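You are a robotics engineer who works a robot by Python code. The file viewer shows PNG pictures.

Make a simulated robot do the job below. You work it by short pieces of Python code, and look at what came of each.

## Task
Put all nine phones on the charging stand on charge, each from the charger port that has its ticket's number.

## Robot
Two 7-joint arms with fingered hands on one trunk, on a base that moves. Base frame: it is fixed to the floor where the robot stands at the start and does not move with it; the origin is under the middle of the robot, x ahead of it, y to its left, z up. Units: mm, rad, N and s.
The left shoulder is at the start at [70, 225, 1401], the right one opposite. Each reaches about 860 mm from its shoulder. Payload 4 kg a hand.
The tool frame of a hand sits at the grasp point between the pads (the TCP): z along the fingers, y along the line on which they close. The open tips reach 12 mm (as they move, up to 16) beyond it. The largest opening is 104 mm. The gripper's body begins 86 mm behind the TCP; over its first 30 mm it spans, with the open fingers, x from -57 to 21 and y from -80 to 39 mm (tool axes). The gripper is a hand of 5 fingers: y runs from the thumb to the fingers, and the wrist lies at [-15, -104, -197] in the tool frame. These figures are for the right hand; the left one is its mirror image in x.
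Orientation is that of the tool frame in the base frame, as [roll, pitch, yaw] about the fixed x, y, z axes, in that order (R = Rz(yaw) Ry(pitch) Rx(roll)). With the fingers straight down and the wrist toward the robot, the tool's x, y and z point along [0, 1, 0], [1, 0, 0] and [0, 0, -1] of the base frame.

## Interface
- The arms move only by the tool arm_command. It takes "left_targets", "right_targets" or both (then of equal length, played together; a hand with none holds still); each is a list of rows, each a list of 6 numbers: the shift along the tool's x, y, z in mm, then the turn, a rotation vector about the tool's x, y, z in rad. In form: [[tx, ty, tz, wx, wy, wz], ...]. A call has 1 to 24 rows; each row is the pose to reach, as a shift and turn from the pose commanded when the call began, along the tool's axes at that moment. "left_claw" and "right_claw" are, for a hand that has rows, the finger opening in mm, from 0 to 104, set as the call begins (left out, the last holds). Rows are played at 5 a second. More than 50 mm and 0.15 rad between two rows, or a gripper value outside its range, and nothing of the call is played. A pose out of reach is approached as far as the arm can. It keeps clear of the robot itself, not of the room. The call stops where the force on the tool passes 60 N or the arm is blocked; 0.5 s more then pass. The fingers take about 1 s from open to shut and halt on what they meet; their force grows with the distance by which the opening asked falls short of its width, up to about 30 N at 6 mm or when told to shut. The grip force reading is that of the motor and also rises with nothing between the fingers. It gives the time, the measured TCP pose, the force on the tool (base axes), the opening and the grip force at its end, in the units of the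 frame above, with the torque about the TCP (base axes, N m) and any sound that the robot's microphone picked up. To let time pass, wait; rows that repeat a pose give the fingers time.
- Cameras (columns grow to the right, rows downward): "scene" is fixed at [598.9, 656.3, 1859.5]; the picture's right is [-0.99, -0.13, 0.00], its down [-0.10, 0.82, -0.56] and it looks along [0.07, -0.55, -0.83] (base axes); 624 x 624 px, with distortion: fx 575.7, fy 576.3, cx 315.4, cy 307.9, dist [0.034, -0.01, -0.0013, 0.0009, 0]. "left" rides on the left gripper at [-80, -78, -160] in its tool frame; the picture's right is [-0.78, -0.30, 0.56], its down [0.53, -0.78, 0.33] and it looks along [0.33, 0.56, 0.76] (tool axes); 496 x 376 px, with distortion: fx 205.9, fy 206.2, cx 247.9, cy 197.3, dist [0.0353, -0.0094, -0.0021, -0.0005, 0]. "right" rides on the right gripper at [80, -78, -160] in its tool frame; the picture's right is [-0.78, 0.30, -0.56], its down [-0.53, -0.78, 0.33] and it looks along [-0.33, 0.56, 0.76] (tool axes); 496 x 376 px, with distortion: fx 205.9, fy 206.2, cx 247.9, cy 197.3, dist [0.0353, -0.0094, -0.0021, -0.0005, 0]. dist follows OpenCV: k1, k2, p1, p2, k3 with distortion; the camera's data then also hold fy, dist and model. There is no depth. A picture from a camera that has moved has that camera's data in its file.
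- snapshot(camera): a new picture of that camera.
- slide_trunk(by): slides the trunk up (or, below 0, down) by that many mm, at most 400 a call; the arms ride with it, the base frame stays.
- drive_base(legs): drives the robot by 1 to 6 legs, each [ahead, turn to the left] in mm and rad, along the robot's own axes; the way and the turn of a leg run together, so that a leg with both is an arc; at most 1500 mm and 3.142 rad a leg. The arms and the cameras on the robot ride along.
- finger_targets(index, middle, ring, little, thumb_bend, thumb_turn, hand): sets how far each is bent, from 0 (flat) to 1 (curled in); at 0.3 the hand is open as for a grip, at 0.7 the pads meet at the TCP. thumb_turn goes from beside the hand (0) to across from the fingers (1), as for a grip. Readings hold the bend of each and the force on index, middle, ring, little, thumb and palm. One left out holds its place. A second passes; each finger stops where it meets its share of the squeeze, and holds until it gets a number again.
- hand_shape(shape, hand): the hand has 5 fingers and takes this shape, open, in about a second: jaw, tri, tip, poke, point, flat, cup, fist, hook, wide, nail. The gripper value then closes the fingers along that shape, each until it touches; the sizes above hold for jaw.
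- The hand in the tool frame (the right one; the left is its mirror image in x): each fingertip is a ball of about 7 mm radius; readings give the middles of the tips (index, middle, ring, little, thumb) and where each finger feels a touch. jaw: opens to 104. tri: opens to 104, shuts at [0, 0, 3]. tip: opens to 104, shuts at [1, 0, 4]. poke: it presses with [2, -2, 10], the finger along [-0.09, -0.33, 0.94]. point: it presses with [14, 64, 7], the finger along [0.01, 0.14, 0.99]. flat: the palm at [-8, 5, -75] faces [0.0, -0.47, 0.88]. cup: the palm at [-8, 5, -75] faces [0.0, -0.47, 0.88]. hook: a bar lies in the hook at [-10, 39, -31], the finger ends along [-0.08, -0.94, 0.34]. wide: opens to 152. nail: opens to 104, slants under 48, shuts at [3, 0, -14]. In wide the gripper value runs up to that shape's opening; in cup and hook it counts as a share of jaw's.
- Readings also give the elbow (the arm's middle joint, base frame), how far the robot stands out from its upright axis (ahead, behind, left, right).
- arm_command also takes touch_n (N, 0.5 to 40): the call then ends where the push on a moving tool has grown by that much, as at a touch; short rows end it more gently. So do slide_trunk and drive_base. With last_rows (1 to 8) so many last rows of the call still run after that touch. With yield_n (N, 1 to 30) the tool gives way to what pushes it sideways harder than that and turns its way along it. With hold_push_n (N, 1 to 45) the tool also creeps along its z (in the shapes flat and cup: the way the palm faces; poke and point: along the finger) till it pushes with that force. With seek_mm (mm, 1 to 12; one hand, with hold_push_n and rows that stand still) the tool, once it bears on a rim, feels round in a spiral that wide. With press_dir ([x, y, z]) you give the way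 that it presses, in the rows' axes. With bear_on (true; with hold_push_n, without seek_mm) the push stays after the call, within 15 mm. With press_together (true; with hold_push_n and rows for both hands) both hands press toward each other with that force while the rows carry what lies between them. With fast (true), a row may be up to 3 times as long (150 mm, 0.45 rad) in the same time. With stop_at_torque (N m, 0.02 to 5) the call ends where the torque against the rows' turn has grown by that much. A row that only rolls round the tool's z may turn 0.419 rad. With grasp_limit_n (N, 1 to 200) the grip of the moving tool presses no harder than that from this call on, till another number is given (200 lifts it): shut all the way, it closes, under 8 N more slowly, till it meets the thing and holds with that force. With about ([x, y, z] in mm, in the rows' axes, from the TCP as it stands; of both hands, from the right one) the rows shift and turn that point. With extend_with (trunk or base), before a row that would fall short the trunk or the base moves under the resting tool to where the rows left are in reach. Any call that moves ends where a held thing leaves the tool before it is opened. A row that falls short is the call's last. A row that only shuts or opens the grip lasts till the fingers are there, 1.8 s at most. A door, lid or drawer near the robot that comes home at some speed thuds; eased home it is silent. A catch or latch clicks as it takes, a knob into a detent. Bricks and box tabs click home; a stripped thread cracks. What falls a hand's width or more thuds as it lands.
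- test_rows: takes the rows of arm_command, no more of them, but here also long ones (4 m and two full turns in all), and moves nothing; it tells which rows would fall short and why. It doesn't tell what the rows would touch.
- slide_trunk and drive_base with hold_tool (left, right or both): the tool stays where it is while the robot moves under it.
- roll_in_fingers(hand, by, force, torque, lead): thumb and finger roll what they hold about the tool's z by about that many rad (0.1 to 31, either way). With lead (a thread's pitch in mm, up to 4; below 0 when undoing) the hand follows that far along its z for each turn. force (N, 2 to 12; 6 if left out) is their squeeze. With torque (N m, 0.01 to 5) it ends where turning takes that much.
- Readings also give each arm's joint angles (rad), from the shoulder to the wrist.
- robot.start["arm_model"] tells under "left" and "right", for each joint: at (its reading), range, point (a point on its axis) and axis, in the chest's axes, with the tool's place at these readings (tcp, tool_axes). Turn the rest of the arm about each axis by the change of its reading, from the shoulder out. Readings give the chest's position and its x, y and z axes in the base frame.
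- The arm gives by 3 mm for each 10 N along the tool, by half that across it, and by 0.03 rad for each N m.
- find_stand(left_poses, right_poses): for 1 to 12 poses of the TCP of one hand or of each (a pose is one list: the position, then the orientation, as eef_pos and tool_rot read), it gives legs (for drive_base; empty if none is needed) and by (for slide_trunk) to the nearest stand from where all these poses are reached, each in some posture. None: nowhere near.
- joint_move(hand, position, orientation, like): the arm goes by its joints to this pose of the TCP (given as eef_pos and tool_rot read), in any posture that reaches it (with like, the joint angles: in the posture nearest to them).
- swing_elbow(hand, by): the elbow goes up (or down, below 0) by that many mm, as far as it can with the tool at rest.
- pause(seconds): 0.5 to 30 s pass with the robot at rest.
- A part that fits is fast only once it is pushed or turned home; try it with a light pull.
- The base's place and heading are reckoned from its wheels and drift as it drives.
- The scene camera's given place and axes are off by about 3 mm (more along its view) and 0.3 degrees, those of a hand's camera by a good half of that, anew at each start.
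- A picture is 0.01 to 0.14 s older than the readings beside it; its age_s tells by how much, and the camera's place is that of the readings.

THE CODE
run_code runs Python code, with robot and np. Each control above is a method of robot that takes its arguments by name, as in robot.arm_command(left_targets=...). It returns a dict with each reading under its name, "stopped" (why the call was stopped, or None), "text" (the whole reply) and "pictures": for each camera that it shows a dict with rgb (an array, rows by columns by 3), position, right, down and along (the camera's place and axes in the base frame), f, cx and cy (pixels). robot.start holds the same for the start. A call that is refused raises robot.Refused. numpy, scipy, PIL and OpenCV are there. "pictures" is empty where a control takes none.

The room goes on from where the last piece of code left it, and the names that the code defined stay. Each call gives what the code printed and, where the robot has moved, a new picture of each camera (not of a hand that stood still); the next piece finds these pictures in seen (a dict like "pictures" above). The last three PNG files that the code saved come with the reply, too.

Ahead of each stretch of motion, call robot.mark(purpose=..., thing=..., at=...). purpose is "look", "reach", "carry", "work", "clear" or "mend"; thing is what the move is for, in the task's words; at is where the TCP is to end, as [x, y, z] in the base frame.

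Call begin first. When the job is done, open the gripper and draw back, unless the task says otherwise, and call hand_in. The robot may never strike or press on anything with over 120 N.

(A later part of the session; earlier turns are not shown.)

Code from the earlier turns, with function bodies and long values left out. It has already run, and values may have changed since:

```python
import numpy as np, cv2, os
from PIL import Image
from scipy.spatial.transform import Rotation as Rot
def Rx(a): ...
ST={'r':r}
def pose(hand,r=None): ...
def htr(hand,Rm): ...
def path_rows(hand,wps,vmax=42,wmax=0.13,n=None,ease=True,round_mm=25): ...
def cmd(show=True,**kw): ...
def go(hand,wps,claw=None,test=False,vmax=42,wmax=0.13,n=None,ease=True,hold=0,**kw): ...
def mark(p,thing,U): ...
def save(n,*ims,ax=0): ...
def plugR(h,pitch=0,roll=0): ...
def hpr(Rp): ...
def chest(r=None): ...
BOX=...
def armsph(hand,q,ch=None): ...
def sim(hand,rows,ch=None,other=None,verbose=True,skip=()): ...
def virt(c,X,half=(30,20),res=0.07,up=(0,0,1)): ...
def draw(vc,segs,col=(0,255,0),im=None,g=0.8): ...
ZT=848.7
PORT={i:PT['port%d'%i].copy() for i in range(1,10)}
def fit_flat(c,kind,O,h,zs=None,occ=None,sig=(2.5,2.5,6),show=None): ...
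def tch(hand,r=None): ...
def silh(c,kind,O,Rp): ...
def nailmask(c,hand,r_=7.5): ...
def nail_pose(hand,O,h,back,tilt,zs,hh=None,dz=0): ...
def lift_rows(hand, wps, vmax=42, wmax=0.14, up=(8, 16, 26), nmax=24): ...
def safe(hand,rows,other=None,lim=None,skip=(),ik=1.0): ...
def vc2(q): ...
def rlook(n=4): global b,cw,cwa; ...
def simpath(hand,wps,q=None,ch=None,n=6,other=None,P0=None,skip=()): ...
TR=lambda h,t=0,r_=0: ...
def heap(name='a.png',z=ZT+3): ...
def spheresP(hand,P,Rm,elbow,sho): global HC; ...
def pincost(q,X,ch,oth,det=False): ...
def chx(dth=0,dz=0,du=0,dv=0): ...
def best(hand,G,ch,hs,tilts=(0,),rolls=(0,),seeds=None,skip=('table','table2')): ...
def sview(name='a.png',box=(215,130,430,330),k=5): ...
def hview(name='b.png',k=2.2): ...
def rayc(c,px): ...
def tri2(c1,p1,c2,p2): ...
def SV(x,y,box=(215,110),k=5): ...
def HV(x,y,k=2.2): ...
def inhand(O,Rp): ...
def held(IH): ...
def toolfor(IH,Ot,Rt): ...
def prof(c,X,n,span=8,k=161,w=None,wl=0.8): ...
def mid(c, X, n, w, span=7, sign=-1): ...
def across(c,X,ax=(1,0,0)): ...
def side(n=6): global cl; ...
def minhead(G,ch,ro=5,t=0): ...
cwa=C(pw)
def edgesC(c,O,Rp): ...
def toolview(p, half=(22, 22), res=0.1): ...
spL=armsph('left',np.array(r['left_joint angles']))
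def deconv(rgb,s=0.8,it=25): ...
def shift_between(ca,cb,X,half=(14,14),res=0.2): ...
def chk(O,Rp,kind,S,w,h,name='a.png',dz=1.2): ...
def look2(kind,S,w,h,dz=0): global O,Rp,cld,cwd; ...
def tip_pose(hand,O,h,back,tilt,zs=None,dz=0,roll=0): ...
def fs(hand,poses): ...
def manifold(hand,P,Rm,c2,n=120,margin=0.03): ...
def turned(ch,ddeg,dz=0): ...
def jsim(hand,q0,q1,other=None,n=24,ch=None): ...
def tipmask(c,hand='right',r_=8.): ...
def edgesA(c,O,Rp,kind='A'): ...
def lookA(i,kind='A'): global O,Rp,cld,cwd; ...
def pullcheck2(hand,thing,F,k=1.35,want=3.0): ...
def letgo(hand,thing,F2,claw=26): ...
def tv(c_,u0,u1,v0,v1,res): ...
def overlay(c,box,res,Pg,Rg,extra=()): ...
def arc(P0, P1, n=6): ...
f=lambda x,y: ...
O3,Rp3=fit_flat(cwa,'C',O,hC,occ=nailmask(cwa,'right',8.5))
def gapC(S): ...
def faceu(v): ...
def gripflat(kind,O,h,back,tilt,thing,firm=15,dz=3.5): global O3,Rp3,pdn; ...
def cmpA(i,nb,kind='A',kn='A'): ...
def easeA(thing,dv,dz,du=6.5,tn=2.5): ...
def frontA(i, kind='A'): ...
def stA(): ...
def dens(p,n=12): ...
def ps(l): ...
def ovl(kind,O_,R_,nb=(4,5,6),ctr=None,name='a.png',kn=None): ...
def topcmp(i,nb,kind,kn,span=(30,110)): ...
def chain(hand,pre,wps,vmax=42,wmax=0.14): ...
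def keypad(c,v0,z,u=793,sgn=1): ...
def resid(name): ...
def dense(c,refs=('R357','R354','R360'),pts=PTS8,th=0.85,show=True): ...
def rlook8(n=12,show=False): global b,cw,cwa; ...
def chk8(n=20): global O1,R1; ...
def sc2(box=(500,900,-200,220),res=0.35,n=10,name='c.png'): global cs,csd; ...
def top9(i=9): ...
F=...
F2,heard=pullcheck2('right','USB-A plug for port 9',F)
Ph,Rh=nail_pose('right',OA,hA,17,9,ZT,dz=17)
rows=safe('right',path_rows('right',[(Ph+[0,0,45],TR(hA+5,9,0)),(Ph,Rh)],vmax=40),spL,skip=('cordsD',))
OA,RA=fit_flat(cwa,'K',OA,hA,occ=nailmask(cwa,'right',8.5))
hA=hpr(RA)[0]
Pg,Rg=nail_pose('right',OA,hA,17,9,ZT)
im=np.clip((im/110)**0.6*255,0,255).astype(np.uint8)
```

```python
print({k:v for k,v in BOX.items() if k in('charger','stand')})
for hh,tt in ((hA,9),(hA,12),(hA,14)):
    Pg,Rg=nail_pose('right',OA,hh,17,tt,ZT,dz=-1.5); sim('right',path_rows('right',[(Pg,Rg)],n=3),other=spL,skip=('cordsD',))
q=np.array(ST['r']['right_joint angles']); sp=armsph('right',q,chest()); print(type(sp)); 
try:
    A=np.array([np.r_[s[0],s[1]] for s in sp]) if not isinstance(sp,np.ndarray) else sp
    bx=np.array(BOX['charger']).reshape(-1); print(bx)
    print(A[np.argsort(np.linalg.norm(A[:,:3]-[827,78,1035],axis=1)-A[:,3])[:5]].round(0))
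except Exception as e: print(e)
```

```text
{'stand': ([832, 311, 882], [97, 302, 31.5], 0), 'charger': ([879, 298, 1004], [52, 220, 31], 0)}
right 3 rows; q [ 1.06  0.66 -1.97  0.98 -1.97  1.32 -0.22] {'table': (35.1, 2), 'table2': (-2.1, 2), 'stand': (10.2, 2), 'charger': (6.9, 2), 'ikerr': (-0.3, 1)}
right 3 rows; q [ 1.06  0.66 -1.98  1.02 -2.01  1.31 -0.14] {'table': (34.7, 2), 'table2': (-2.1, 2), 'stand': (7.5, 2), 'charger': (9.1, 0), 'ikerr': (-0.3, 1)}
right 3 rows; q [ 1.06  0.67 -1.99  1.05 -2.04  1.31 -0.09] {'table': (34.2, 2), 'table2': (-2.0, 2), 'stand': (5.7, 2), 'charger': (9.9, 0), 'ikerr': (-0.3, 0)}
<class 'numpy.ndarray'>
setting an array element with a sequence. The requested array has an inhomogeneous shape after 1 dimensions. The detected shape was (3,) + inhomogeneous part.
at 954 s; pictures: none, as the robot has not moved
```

```python
gripflat('K',OA,hA,17,10,'USB-A plug for port 8',firm=16)
print(O3.round(1),hpr(Rp3).round(1)); IH=inhand(O3,Rp3); print(IH[0].round(1),Rot.from_matrix(IH[1]).as_euler('xyz',degrees=True).round(1)); sc2()
```

```text
down [768.3 -69.6 843.4] Fz [0.25, 0.11, 0.65] ff [0.7, 0.0, 0.0, 0.1, 1.5, 0.0] touch {0: [0.2, 17.8, -7.3], 4: [-1.0, -22.3, -6.9]} z [np.float64(850.7), np.float64(850.0)]
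 shut [768.1 -69.4 842.9] w 11.1 ff [7.8, 0.0, 0.1, 0.0, 6.3, 0.1] tips [2.7, 12.2, -13.1] [3.5, -15.0, -15.5] touch {0: [1.7, 9.2, -11.5], 4: [2.3, -9.1, -12.6]}
 firm [768.6 -68.2 842.6] 10.8 [15.3, 0.0, 0.1, 0.1, 18.6, 0.0] {0: [9.7, 7.3, -10.3], 4: [6.5, -9.1, -9.9]} [7.4, 12.7, -12.5] [3.0, -13.9, -15.6]
bias [0.5 0.7 0.5]
 fit [784.62 -75.49 852.4  -19.87   0.     0.01] sd [0.06 0.08 0.02 0.43 0.05 0.05] rms 2.4
[784.6 -75.5 852.4] [-19.9  -0.    0. ]
[19.1 -2.9 -7.1] [-177.9   -9.7  -11.4]
at 959 s; pictures: scene, right, b.png, c.png
```

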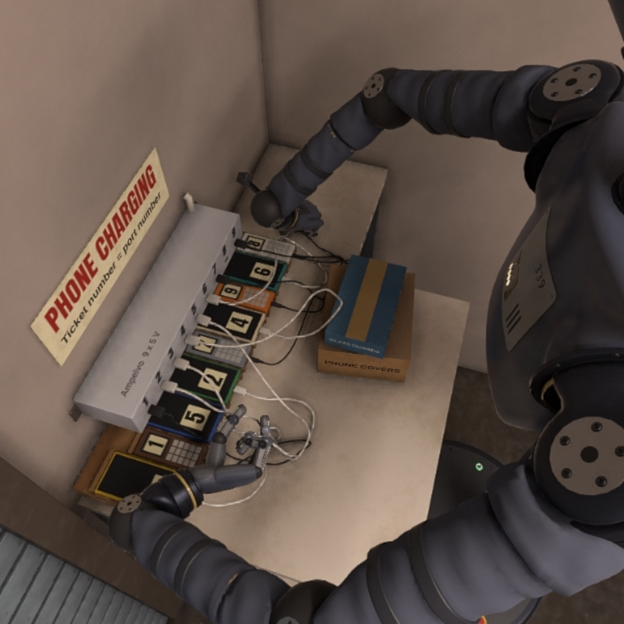

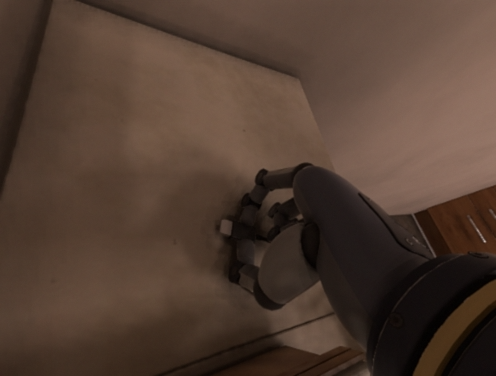

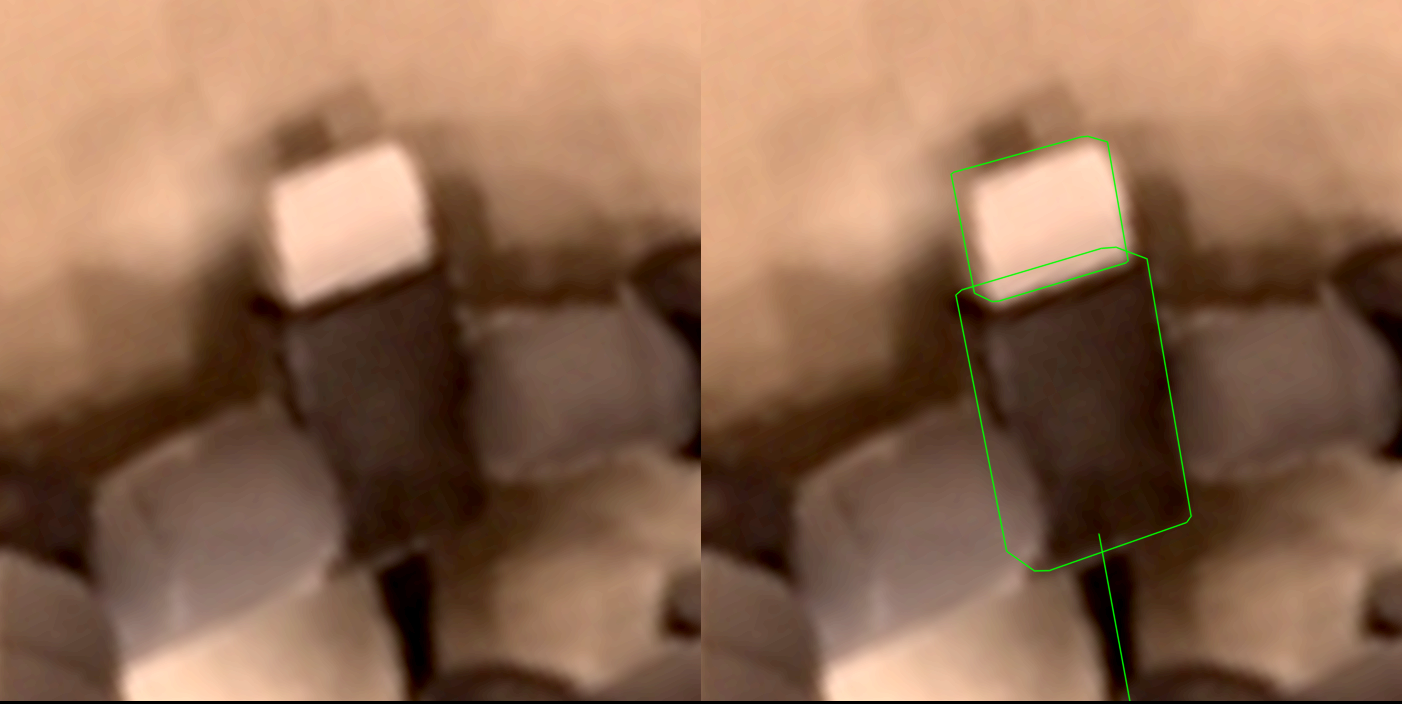

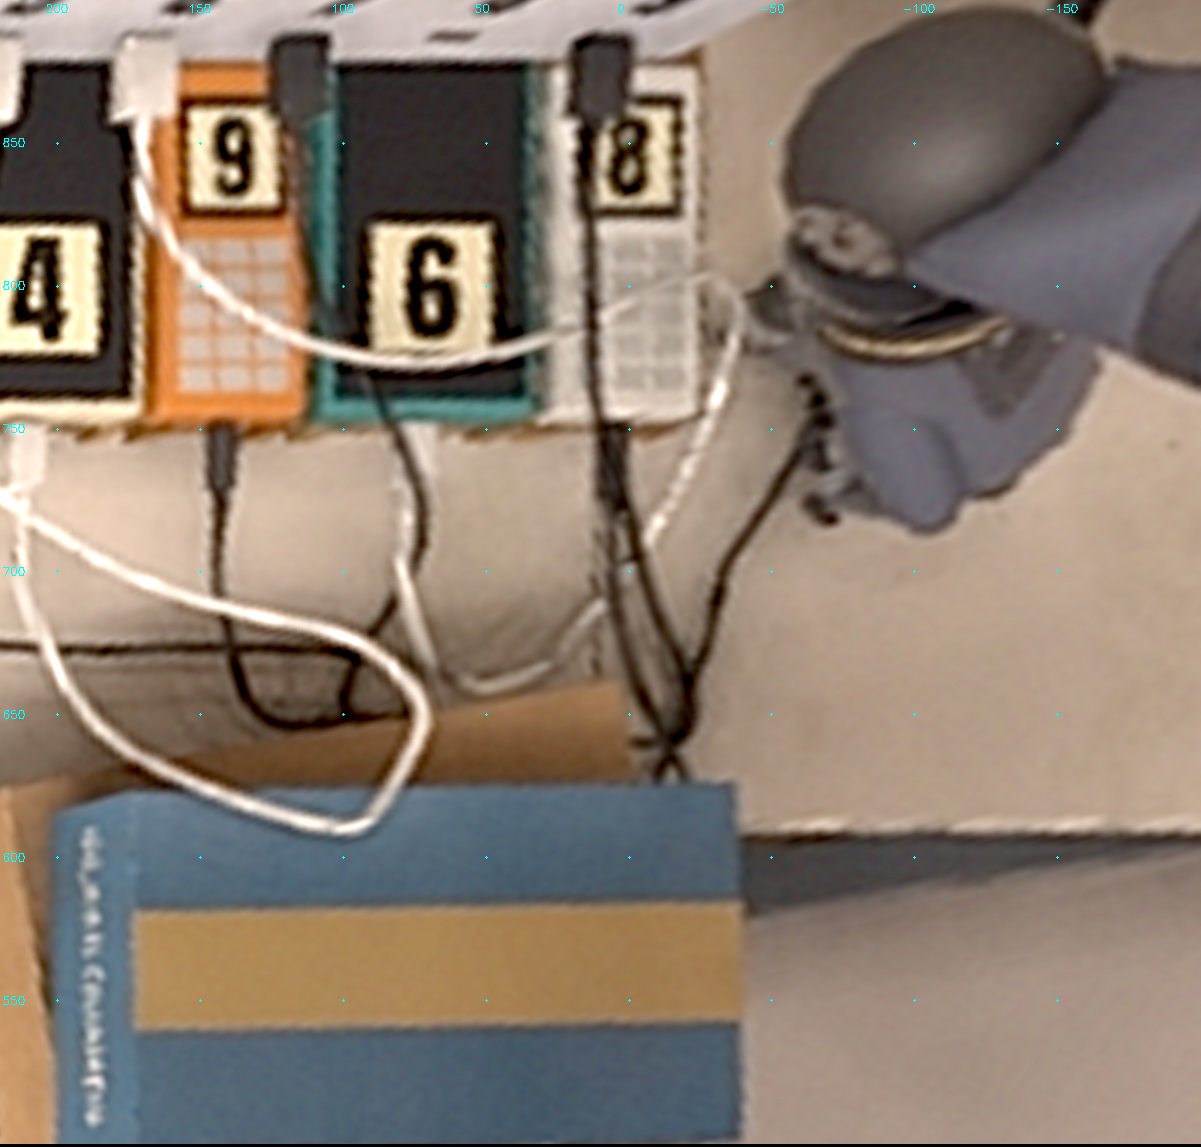

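```python
IH=(np.array([18.6,-1.5,-8.0]),TR(0,10,0).T@plugR(-2,1.5,0))
Pt,Rt=toolfor(IH,PORT[8]+[-9.8-14,0.0,0],plugR(0)); Rt=Rx(-1.5)@Rt; print(Pt.round(1),htr('right',Rt).round(1))
wps=[((762,-70,925),TR(-24,10,0)),((765,-45,990),TR(-12,9,0)),((768,5,1022),TR(-5,9,0))]
rows=safe('right',lift_rows('right',wps,vmax=32,wmax=0.14),spL,lim=dict(charger=5),skip=('cordsD',))
mark('carry','USB-A plug for port 8',Pt); r=cmd(right_targets=rows); print(tch('right'))
sc2(); rlook(30); im=deconv(cwa['rgb'],0.6,8)[250:376,190:400].astype(float); im=np.clip((im/110)**0.6*255,0,255).astype(np.uint8)
save('a.png',cv2.resize(im,None,fx=7,fy=7,interpolation=cv2.INTER_CUBIC))
O1,R1=held(IH); cwd=dict(cwa); cwd['rgb']=deconv(cwa['rgb'],0.6,12); v1=virt(cwd,O1-[4,0,0],(22,24),0.07,up=(1,0,0)); save('b.png',np.concatenate([draw(v1,[]),draw(v1,silh(cwa,'K',O1,R1))],1)); print(O1.round(1),hpr(R1).round(1))
```

```text
[787.  159.5 984. ] [ 2.   8.4 -1.4]
right 11 rows; q [ 1.46  0.9  -2.01  1.75 -2.13  1.63 -0.3 ] {'table': (37.6, 0), 'table2': (6.7, 0), 'stand': (16.6, 0), 'charger': (6.3, 0), 'ikerr': (-0.1, 10)}
t 961.5 stopped None
  right P [ 766.4    4.7 1020.3] h/t/r [-5.2  9.5 -0.3] F [ 0.5 -1.   0.5] w 9.4 g 6.9 tips [3.7, 11.8, -13.3] [3.9, -13.5, -14.8] ff [7.9, 0.0, 0.0, 0.0, 8.1, 0.0] elb [ 577. -112. 1366.] q [ 1.46  0.91 -2.01  1.76 -2.14  1.63 -0.29]
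  >> right joints allow a turn about the tool's z of: [3.665, -1.047]
{0: [3.2, 7.1, -13.1], 4: [4.4, -9.3, -14.3]}
R438 own [ 0.05 -0.05  0.6   0.78 -0.47 -1.31] rms px 0.84
bias [ 0.2  0.9 -0.1]
[ 783.3    3.7 1031.3] [-7.2  1.  -0.3]
at 961 s; pictures: scene, right, c.png, a.png, b.png
```

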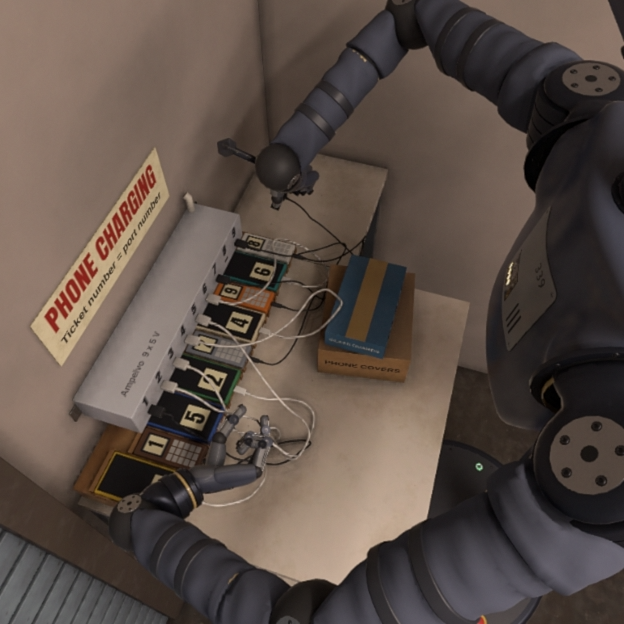

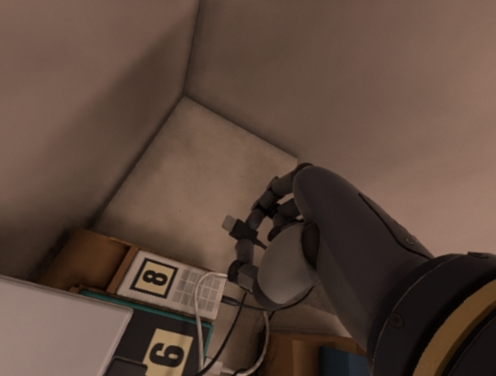

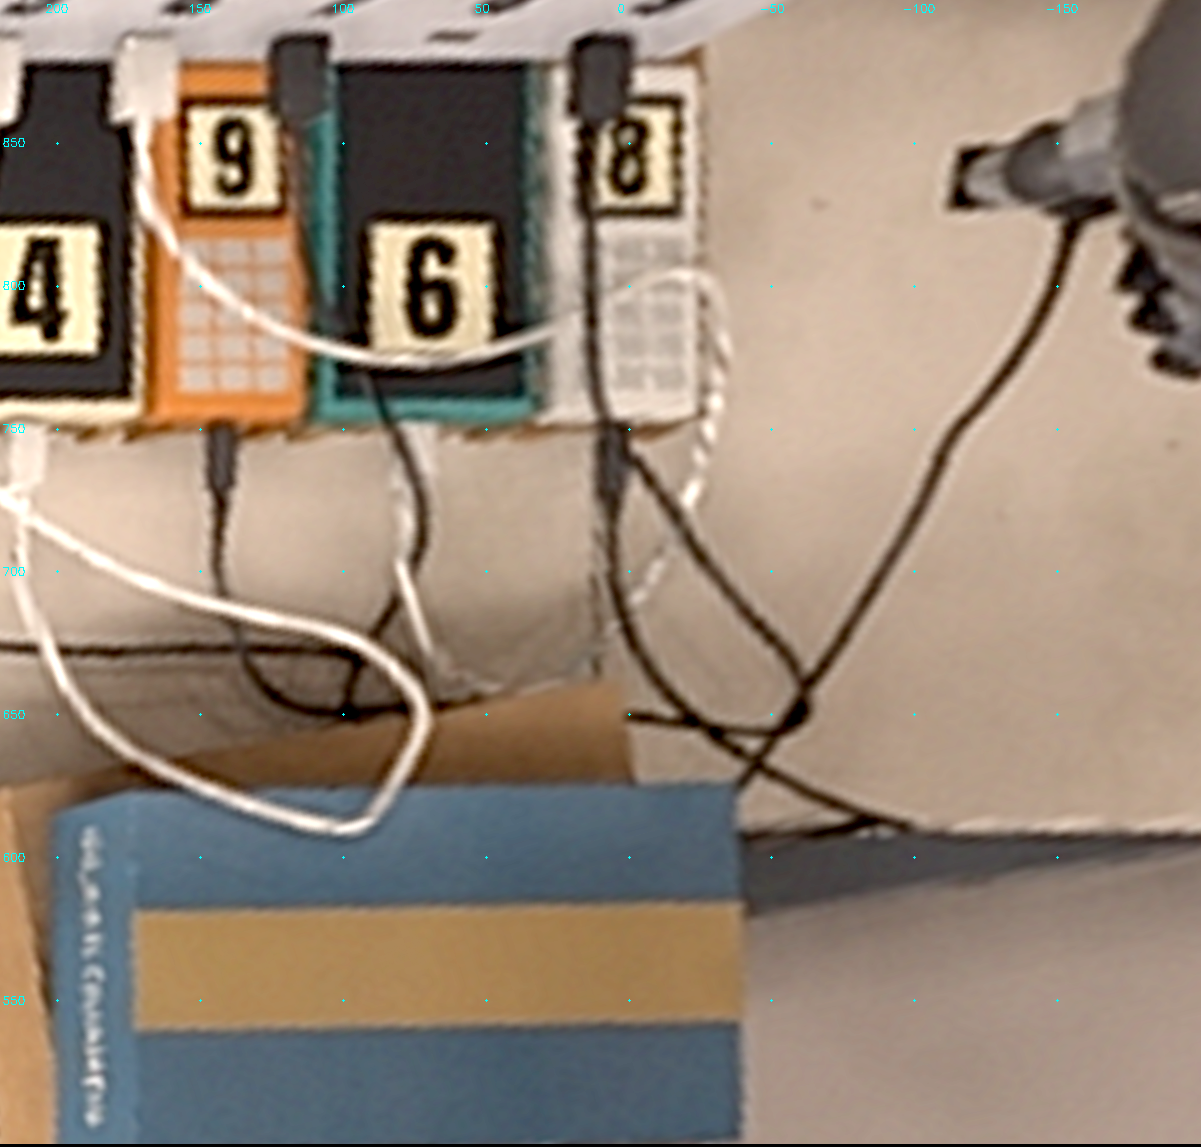

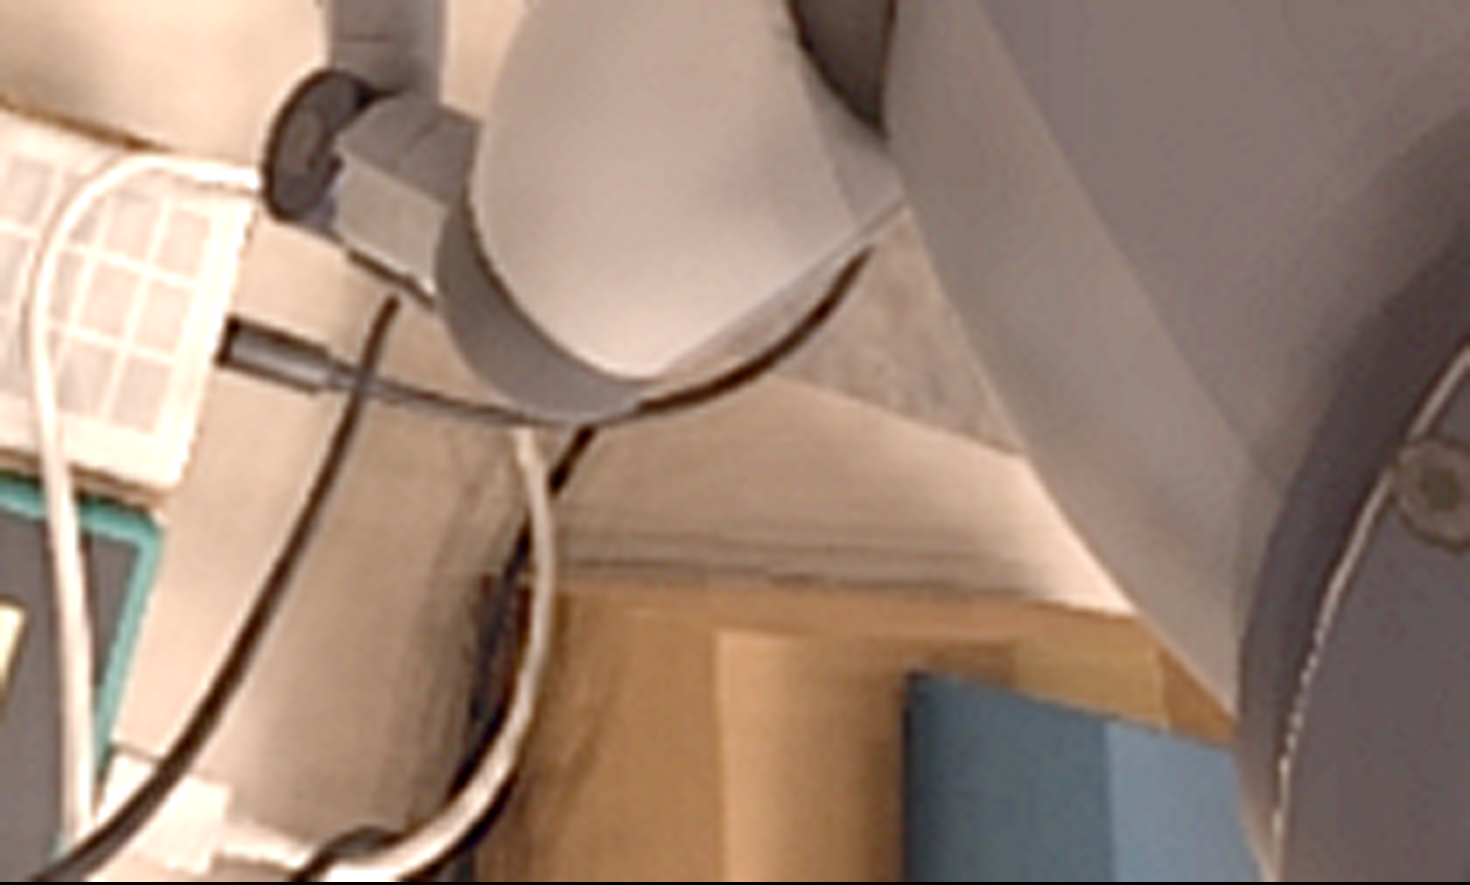

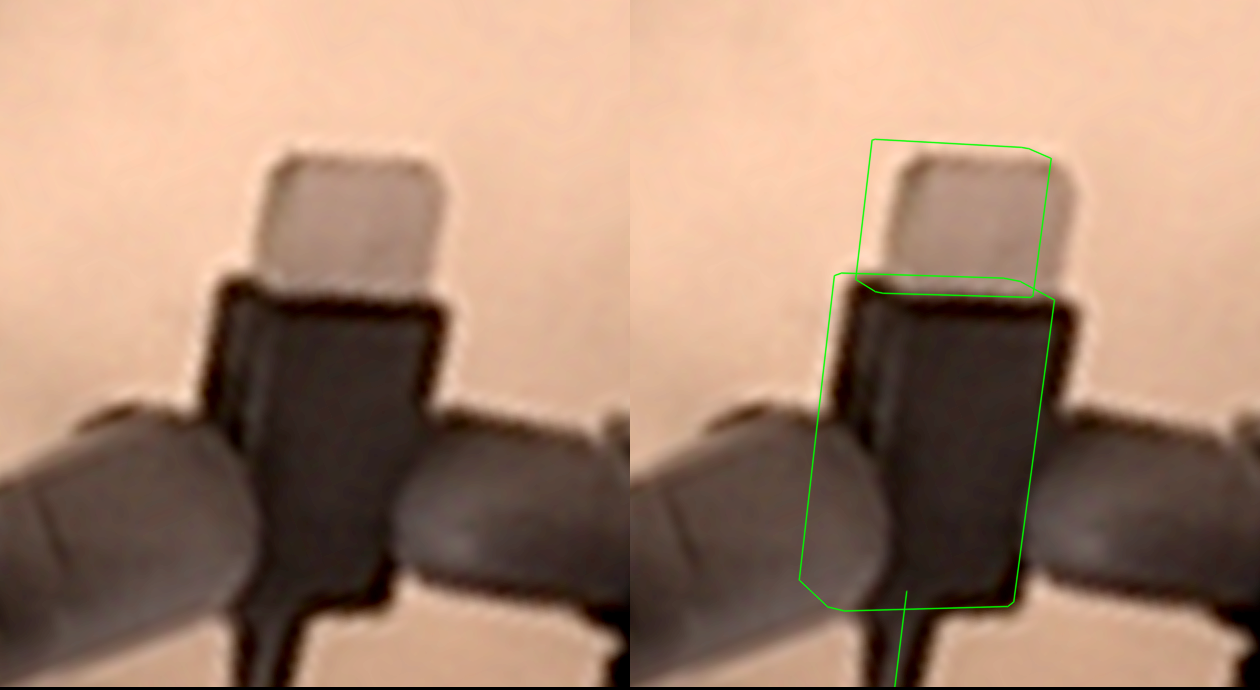

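```python
IH=(np.array([18.7,-0.5,-9.0]),TR(0,10,0).T@plugR(-4,2,0))
Pt,Rt=toolfor(IH,PORT[8]+[-9.8-13,0.0,0],plugR(0)); Rt=Rx(-1.5)@Rt; print(Pt.round(1),htr('right',Rt).round(1))
rows=safe('right',path_rows('right',[((772,90,1028),TR(0,9,0)),(Pt+[-6,-12,30],Rt),(Pt+[-2,0,10],Rt),(Pt,Rt)],vmax=30),spL,skip=('cordsD',))
mark('carry','USB-A plug for port 8',Pt); r=cmd(right_targets=rows+[rows[-1]]); print(tch('right'))
sc2(name='b.png')
rlook(30); side(60); O1,R1=held(IH); print(O1.round(2),hpr(R1).round(1))
ovl('K',O1,R1,nb=(6,7,9),kn={7:'K',9:'K'},ctr=O1+[0,0,0]); top9()
```

```text
[787.6 160.2 982.6] [ 4.   7.9 -1.4]
right 8 rows; q [ 1.36  0.47 -1.97  1.52 -2.1   1.67 -0.25] {'charger': (22.9, 7), 'ikerr': (-0.2, 0)}
t 963.6 stopped None
  right P [785.9 160.3 983.6] h/t/r [ 4.3  7.8 -1.3] F [-0.3  0.   0.5] w 9.8 g 7.0 tips [4.1, 12.5, -12.7] [3.2, -14.4, -14.8] ff [8.2, 0.0, 0.0, 0.0, 8.3, 0.0] elb [ 639.   13. 1325.] q [ 1.35  0.48 -1.96  1.53 -2.11  1.68 -0.26]
  >> right joints allow a turn about the tool's z of: [3.84, -1.396]
{0: [3.0, 7.1, -12.1], 4: [2.8, -9.3, -15.0]}
R439 own [-0.88 -0.48 -1.18  0.02  0.09  1.89] rms px 0.39
bias [-1.2 -0.5 -1.1]
[804.3  162.8  996.17] [ 0.3 -0.1 -1.4]
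keypad9 (np.float64(177.41), np.float64(39.94))
at 964 s; pictures: scene, right, b.png, a.png, c.png
```

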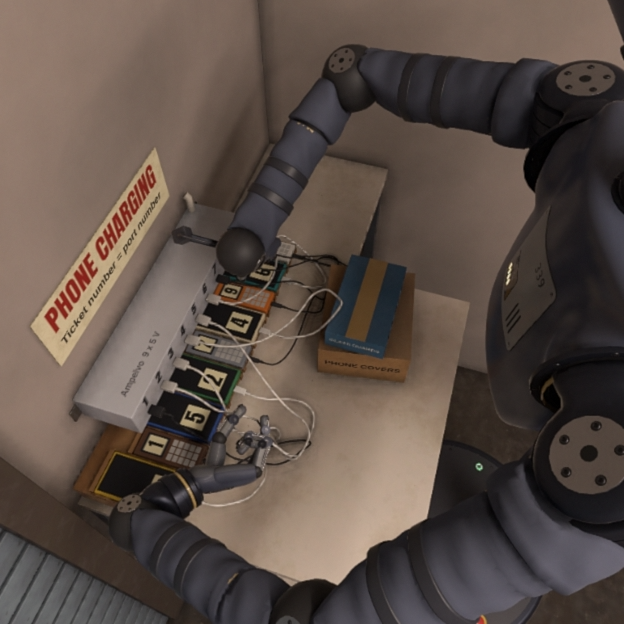

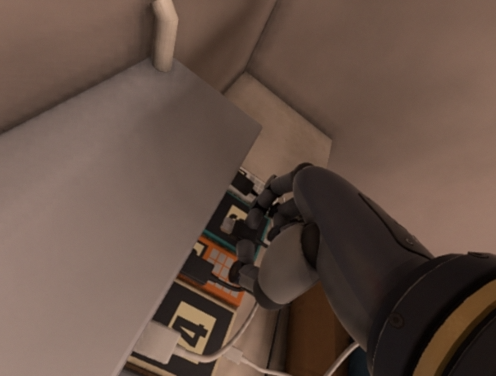

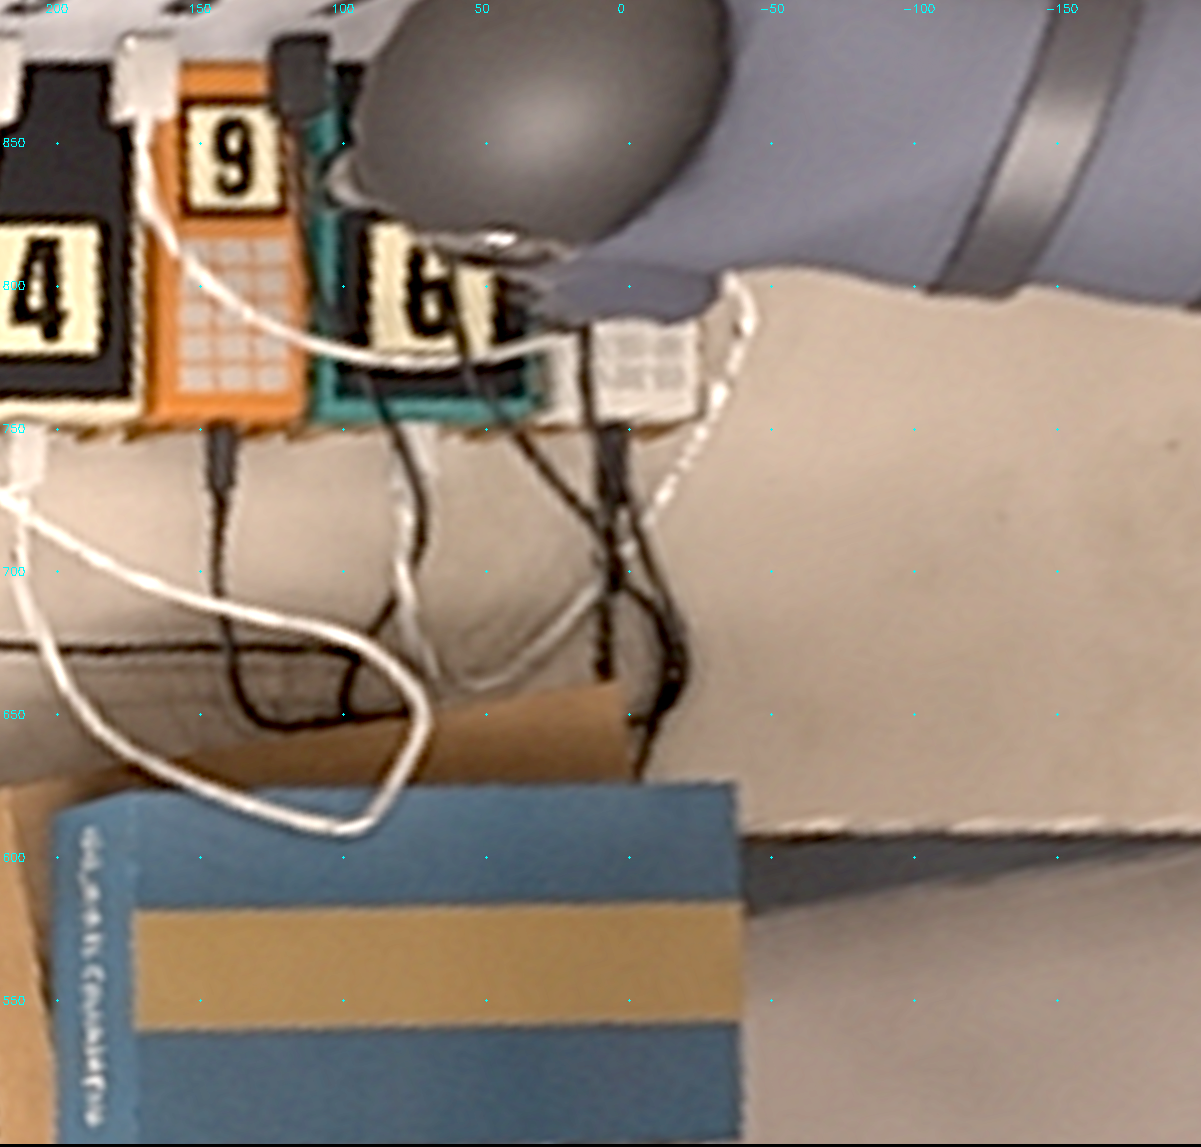

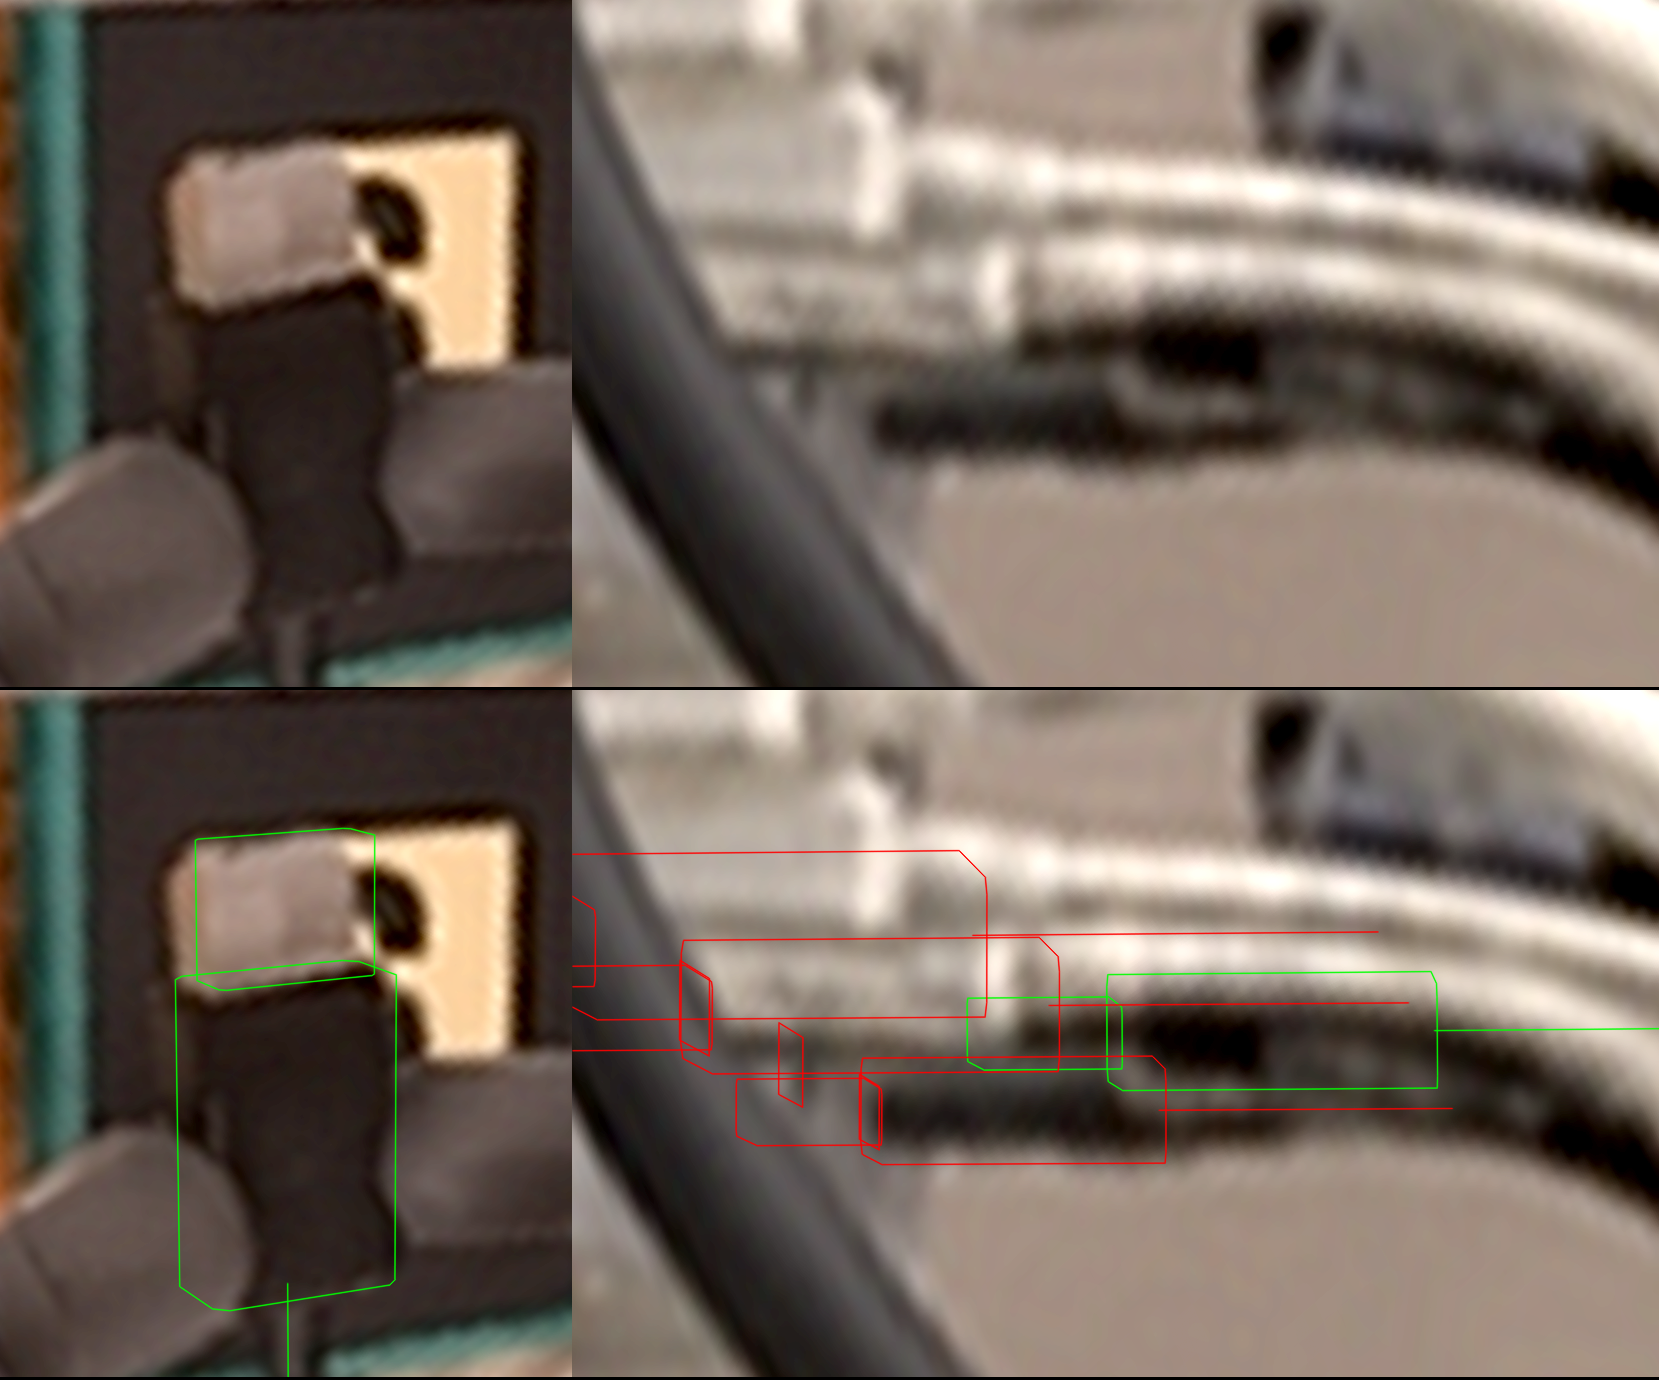

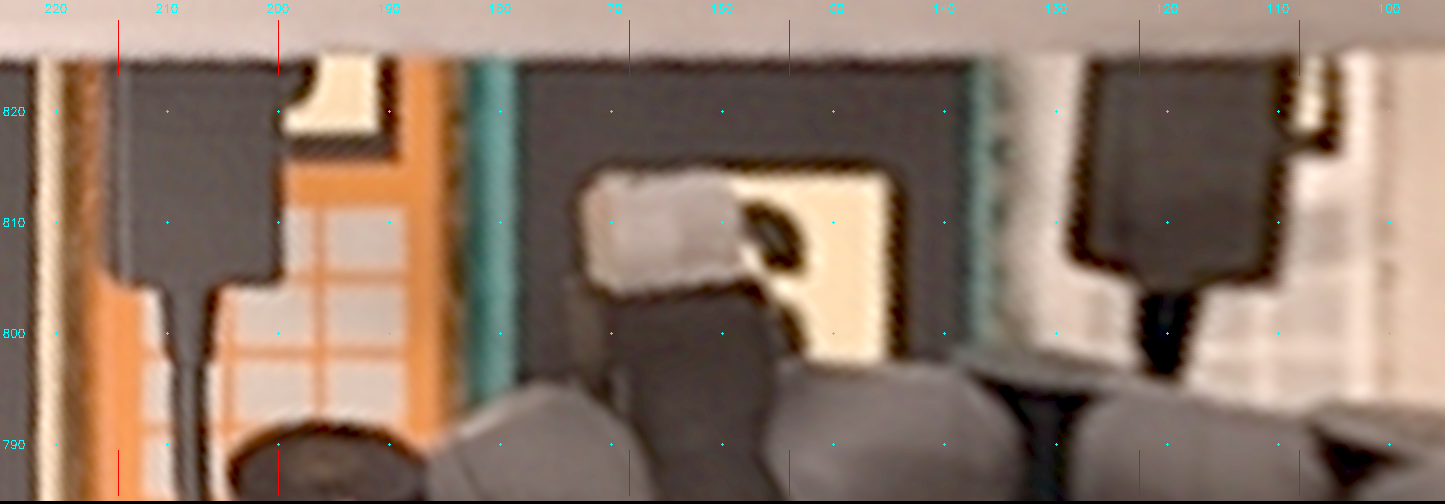

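```python
O1=np.array([804.3,164.4,997.1]); R1=plugR(5.5,1.0,2.0); IH=inhand(O1,R1)
Pt,Rt=toolfor(IH,np.array([827.4-9.8-3.3,161.0,994.2]),plugR(-1.5,0,1.3)); print(Pt.round(1),htr('right',Rt).round(1))
mark('carry','USB-A plug for port 8',Pt)
r=go('right',[(Pt,Rt)],n=4,hold=1); print(tch('right'))
rlook(30); side(60); O1,R1=held(IH); print(O1.round(2),hpr(R1).round(1))
ovl('K',O1,R1,nb=(6,7,9),kn={7:'K',9:'K'},ctr=O1+[-4,0,0]); top9()
```

```text
[795.4 158.8 981. ] [-2.7  6.8 -2. ]
t 965.0 stopped None
  right P [795.9 159.4 981.7] h/t/r [-2.8  6.9 -1.8] F [-0.9 -1.1  0.4] w 10.2 g 7.2 tips [2.6, 11.9, -13.2] [1.4, -14.1, -14.9] ff [9.0, 0.0, 0.0, 0.0, 10.2, 0.0] elb [ 641.   25. 1316.] q [ 1.33  0.44 -1.92  1.41 -2.04  1.71 -0.25]
  >> right joints allow a turn about the tool's z of: [3.665, -1.571]
{0: [1.8, 7.3, -12.4], 4: [1.5, -8.5, -14.0]}
R440 own [-0.25  0.11 -0.27 -0.17 -0.1   0.14] rms px 0.11
bias [-0.3  0.2  0.7]
[813.92 160.85 993.12] [-1.6  0.1  1.5]
keypad9 (np.float64(175.33), np.float64(35.21))
at 965 s; pictures: scene, right, a.png, c.png
```

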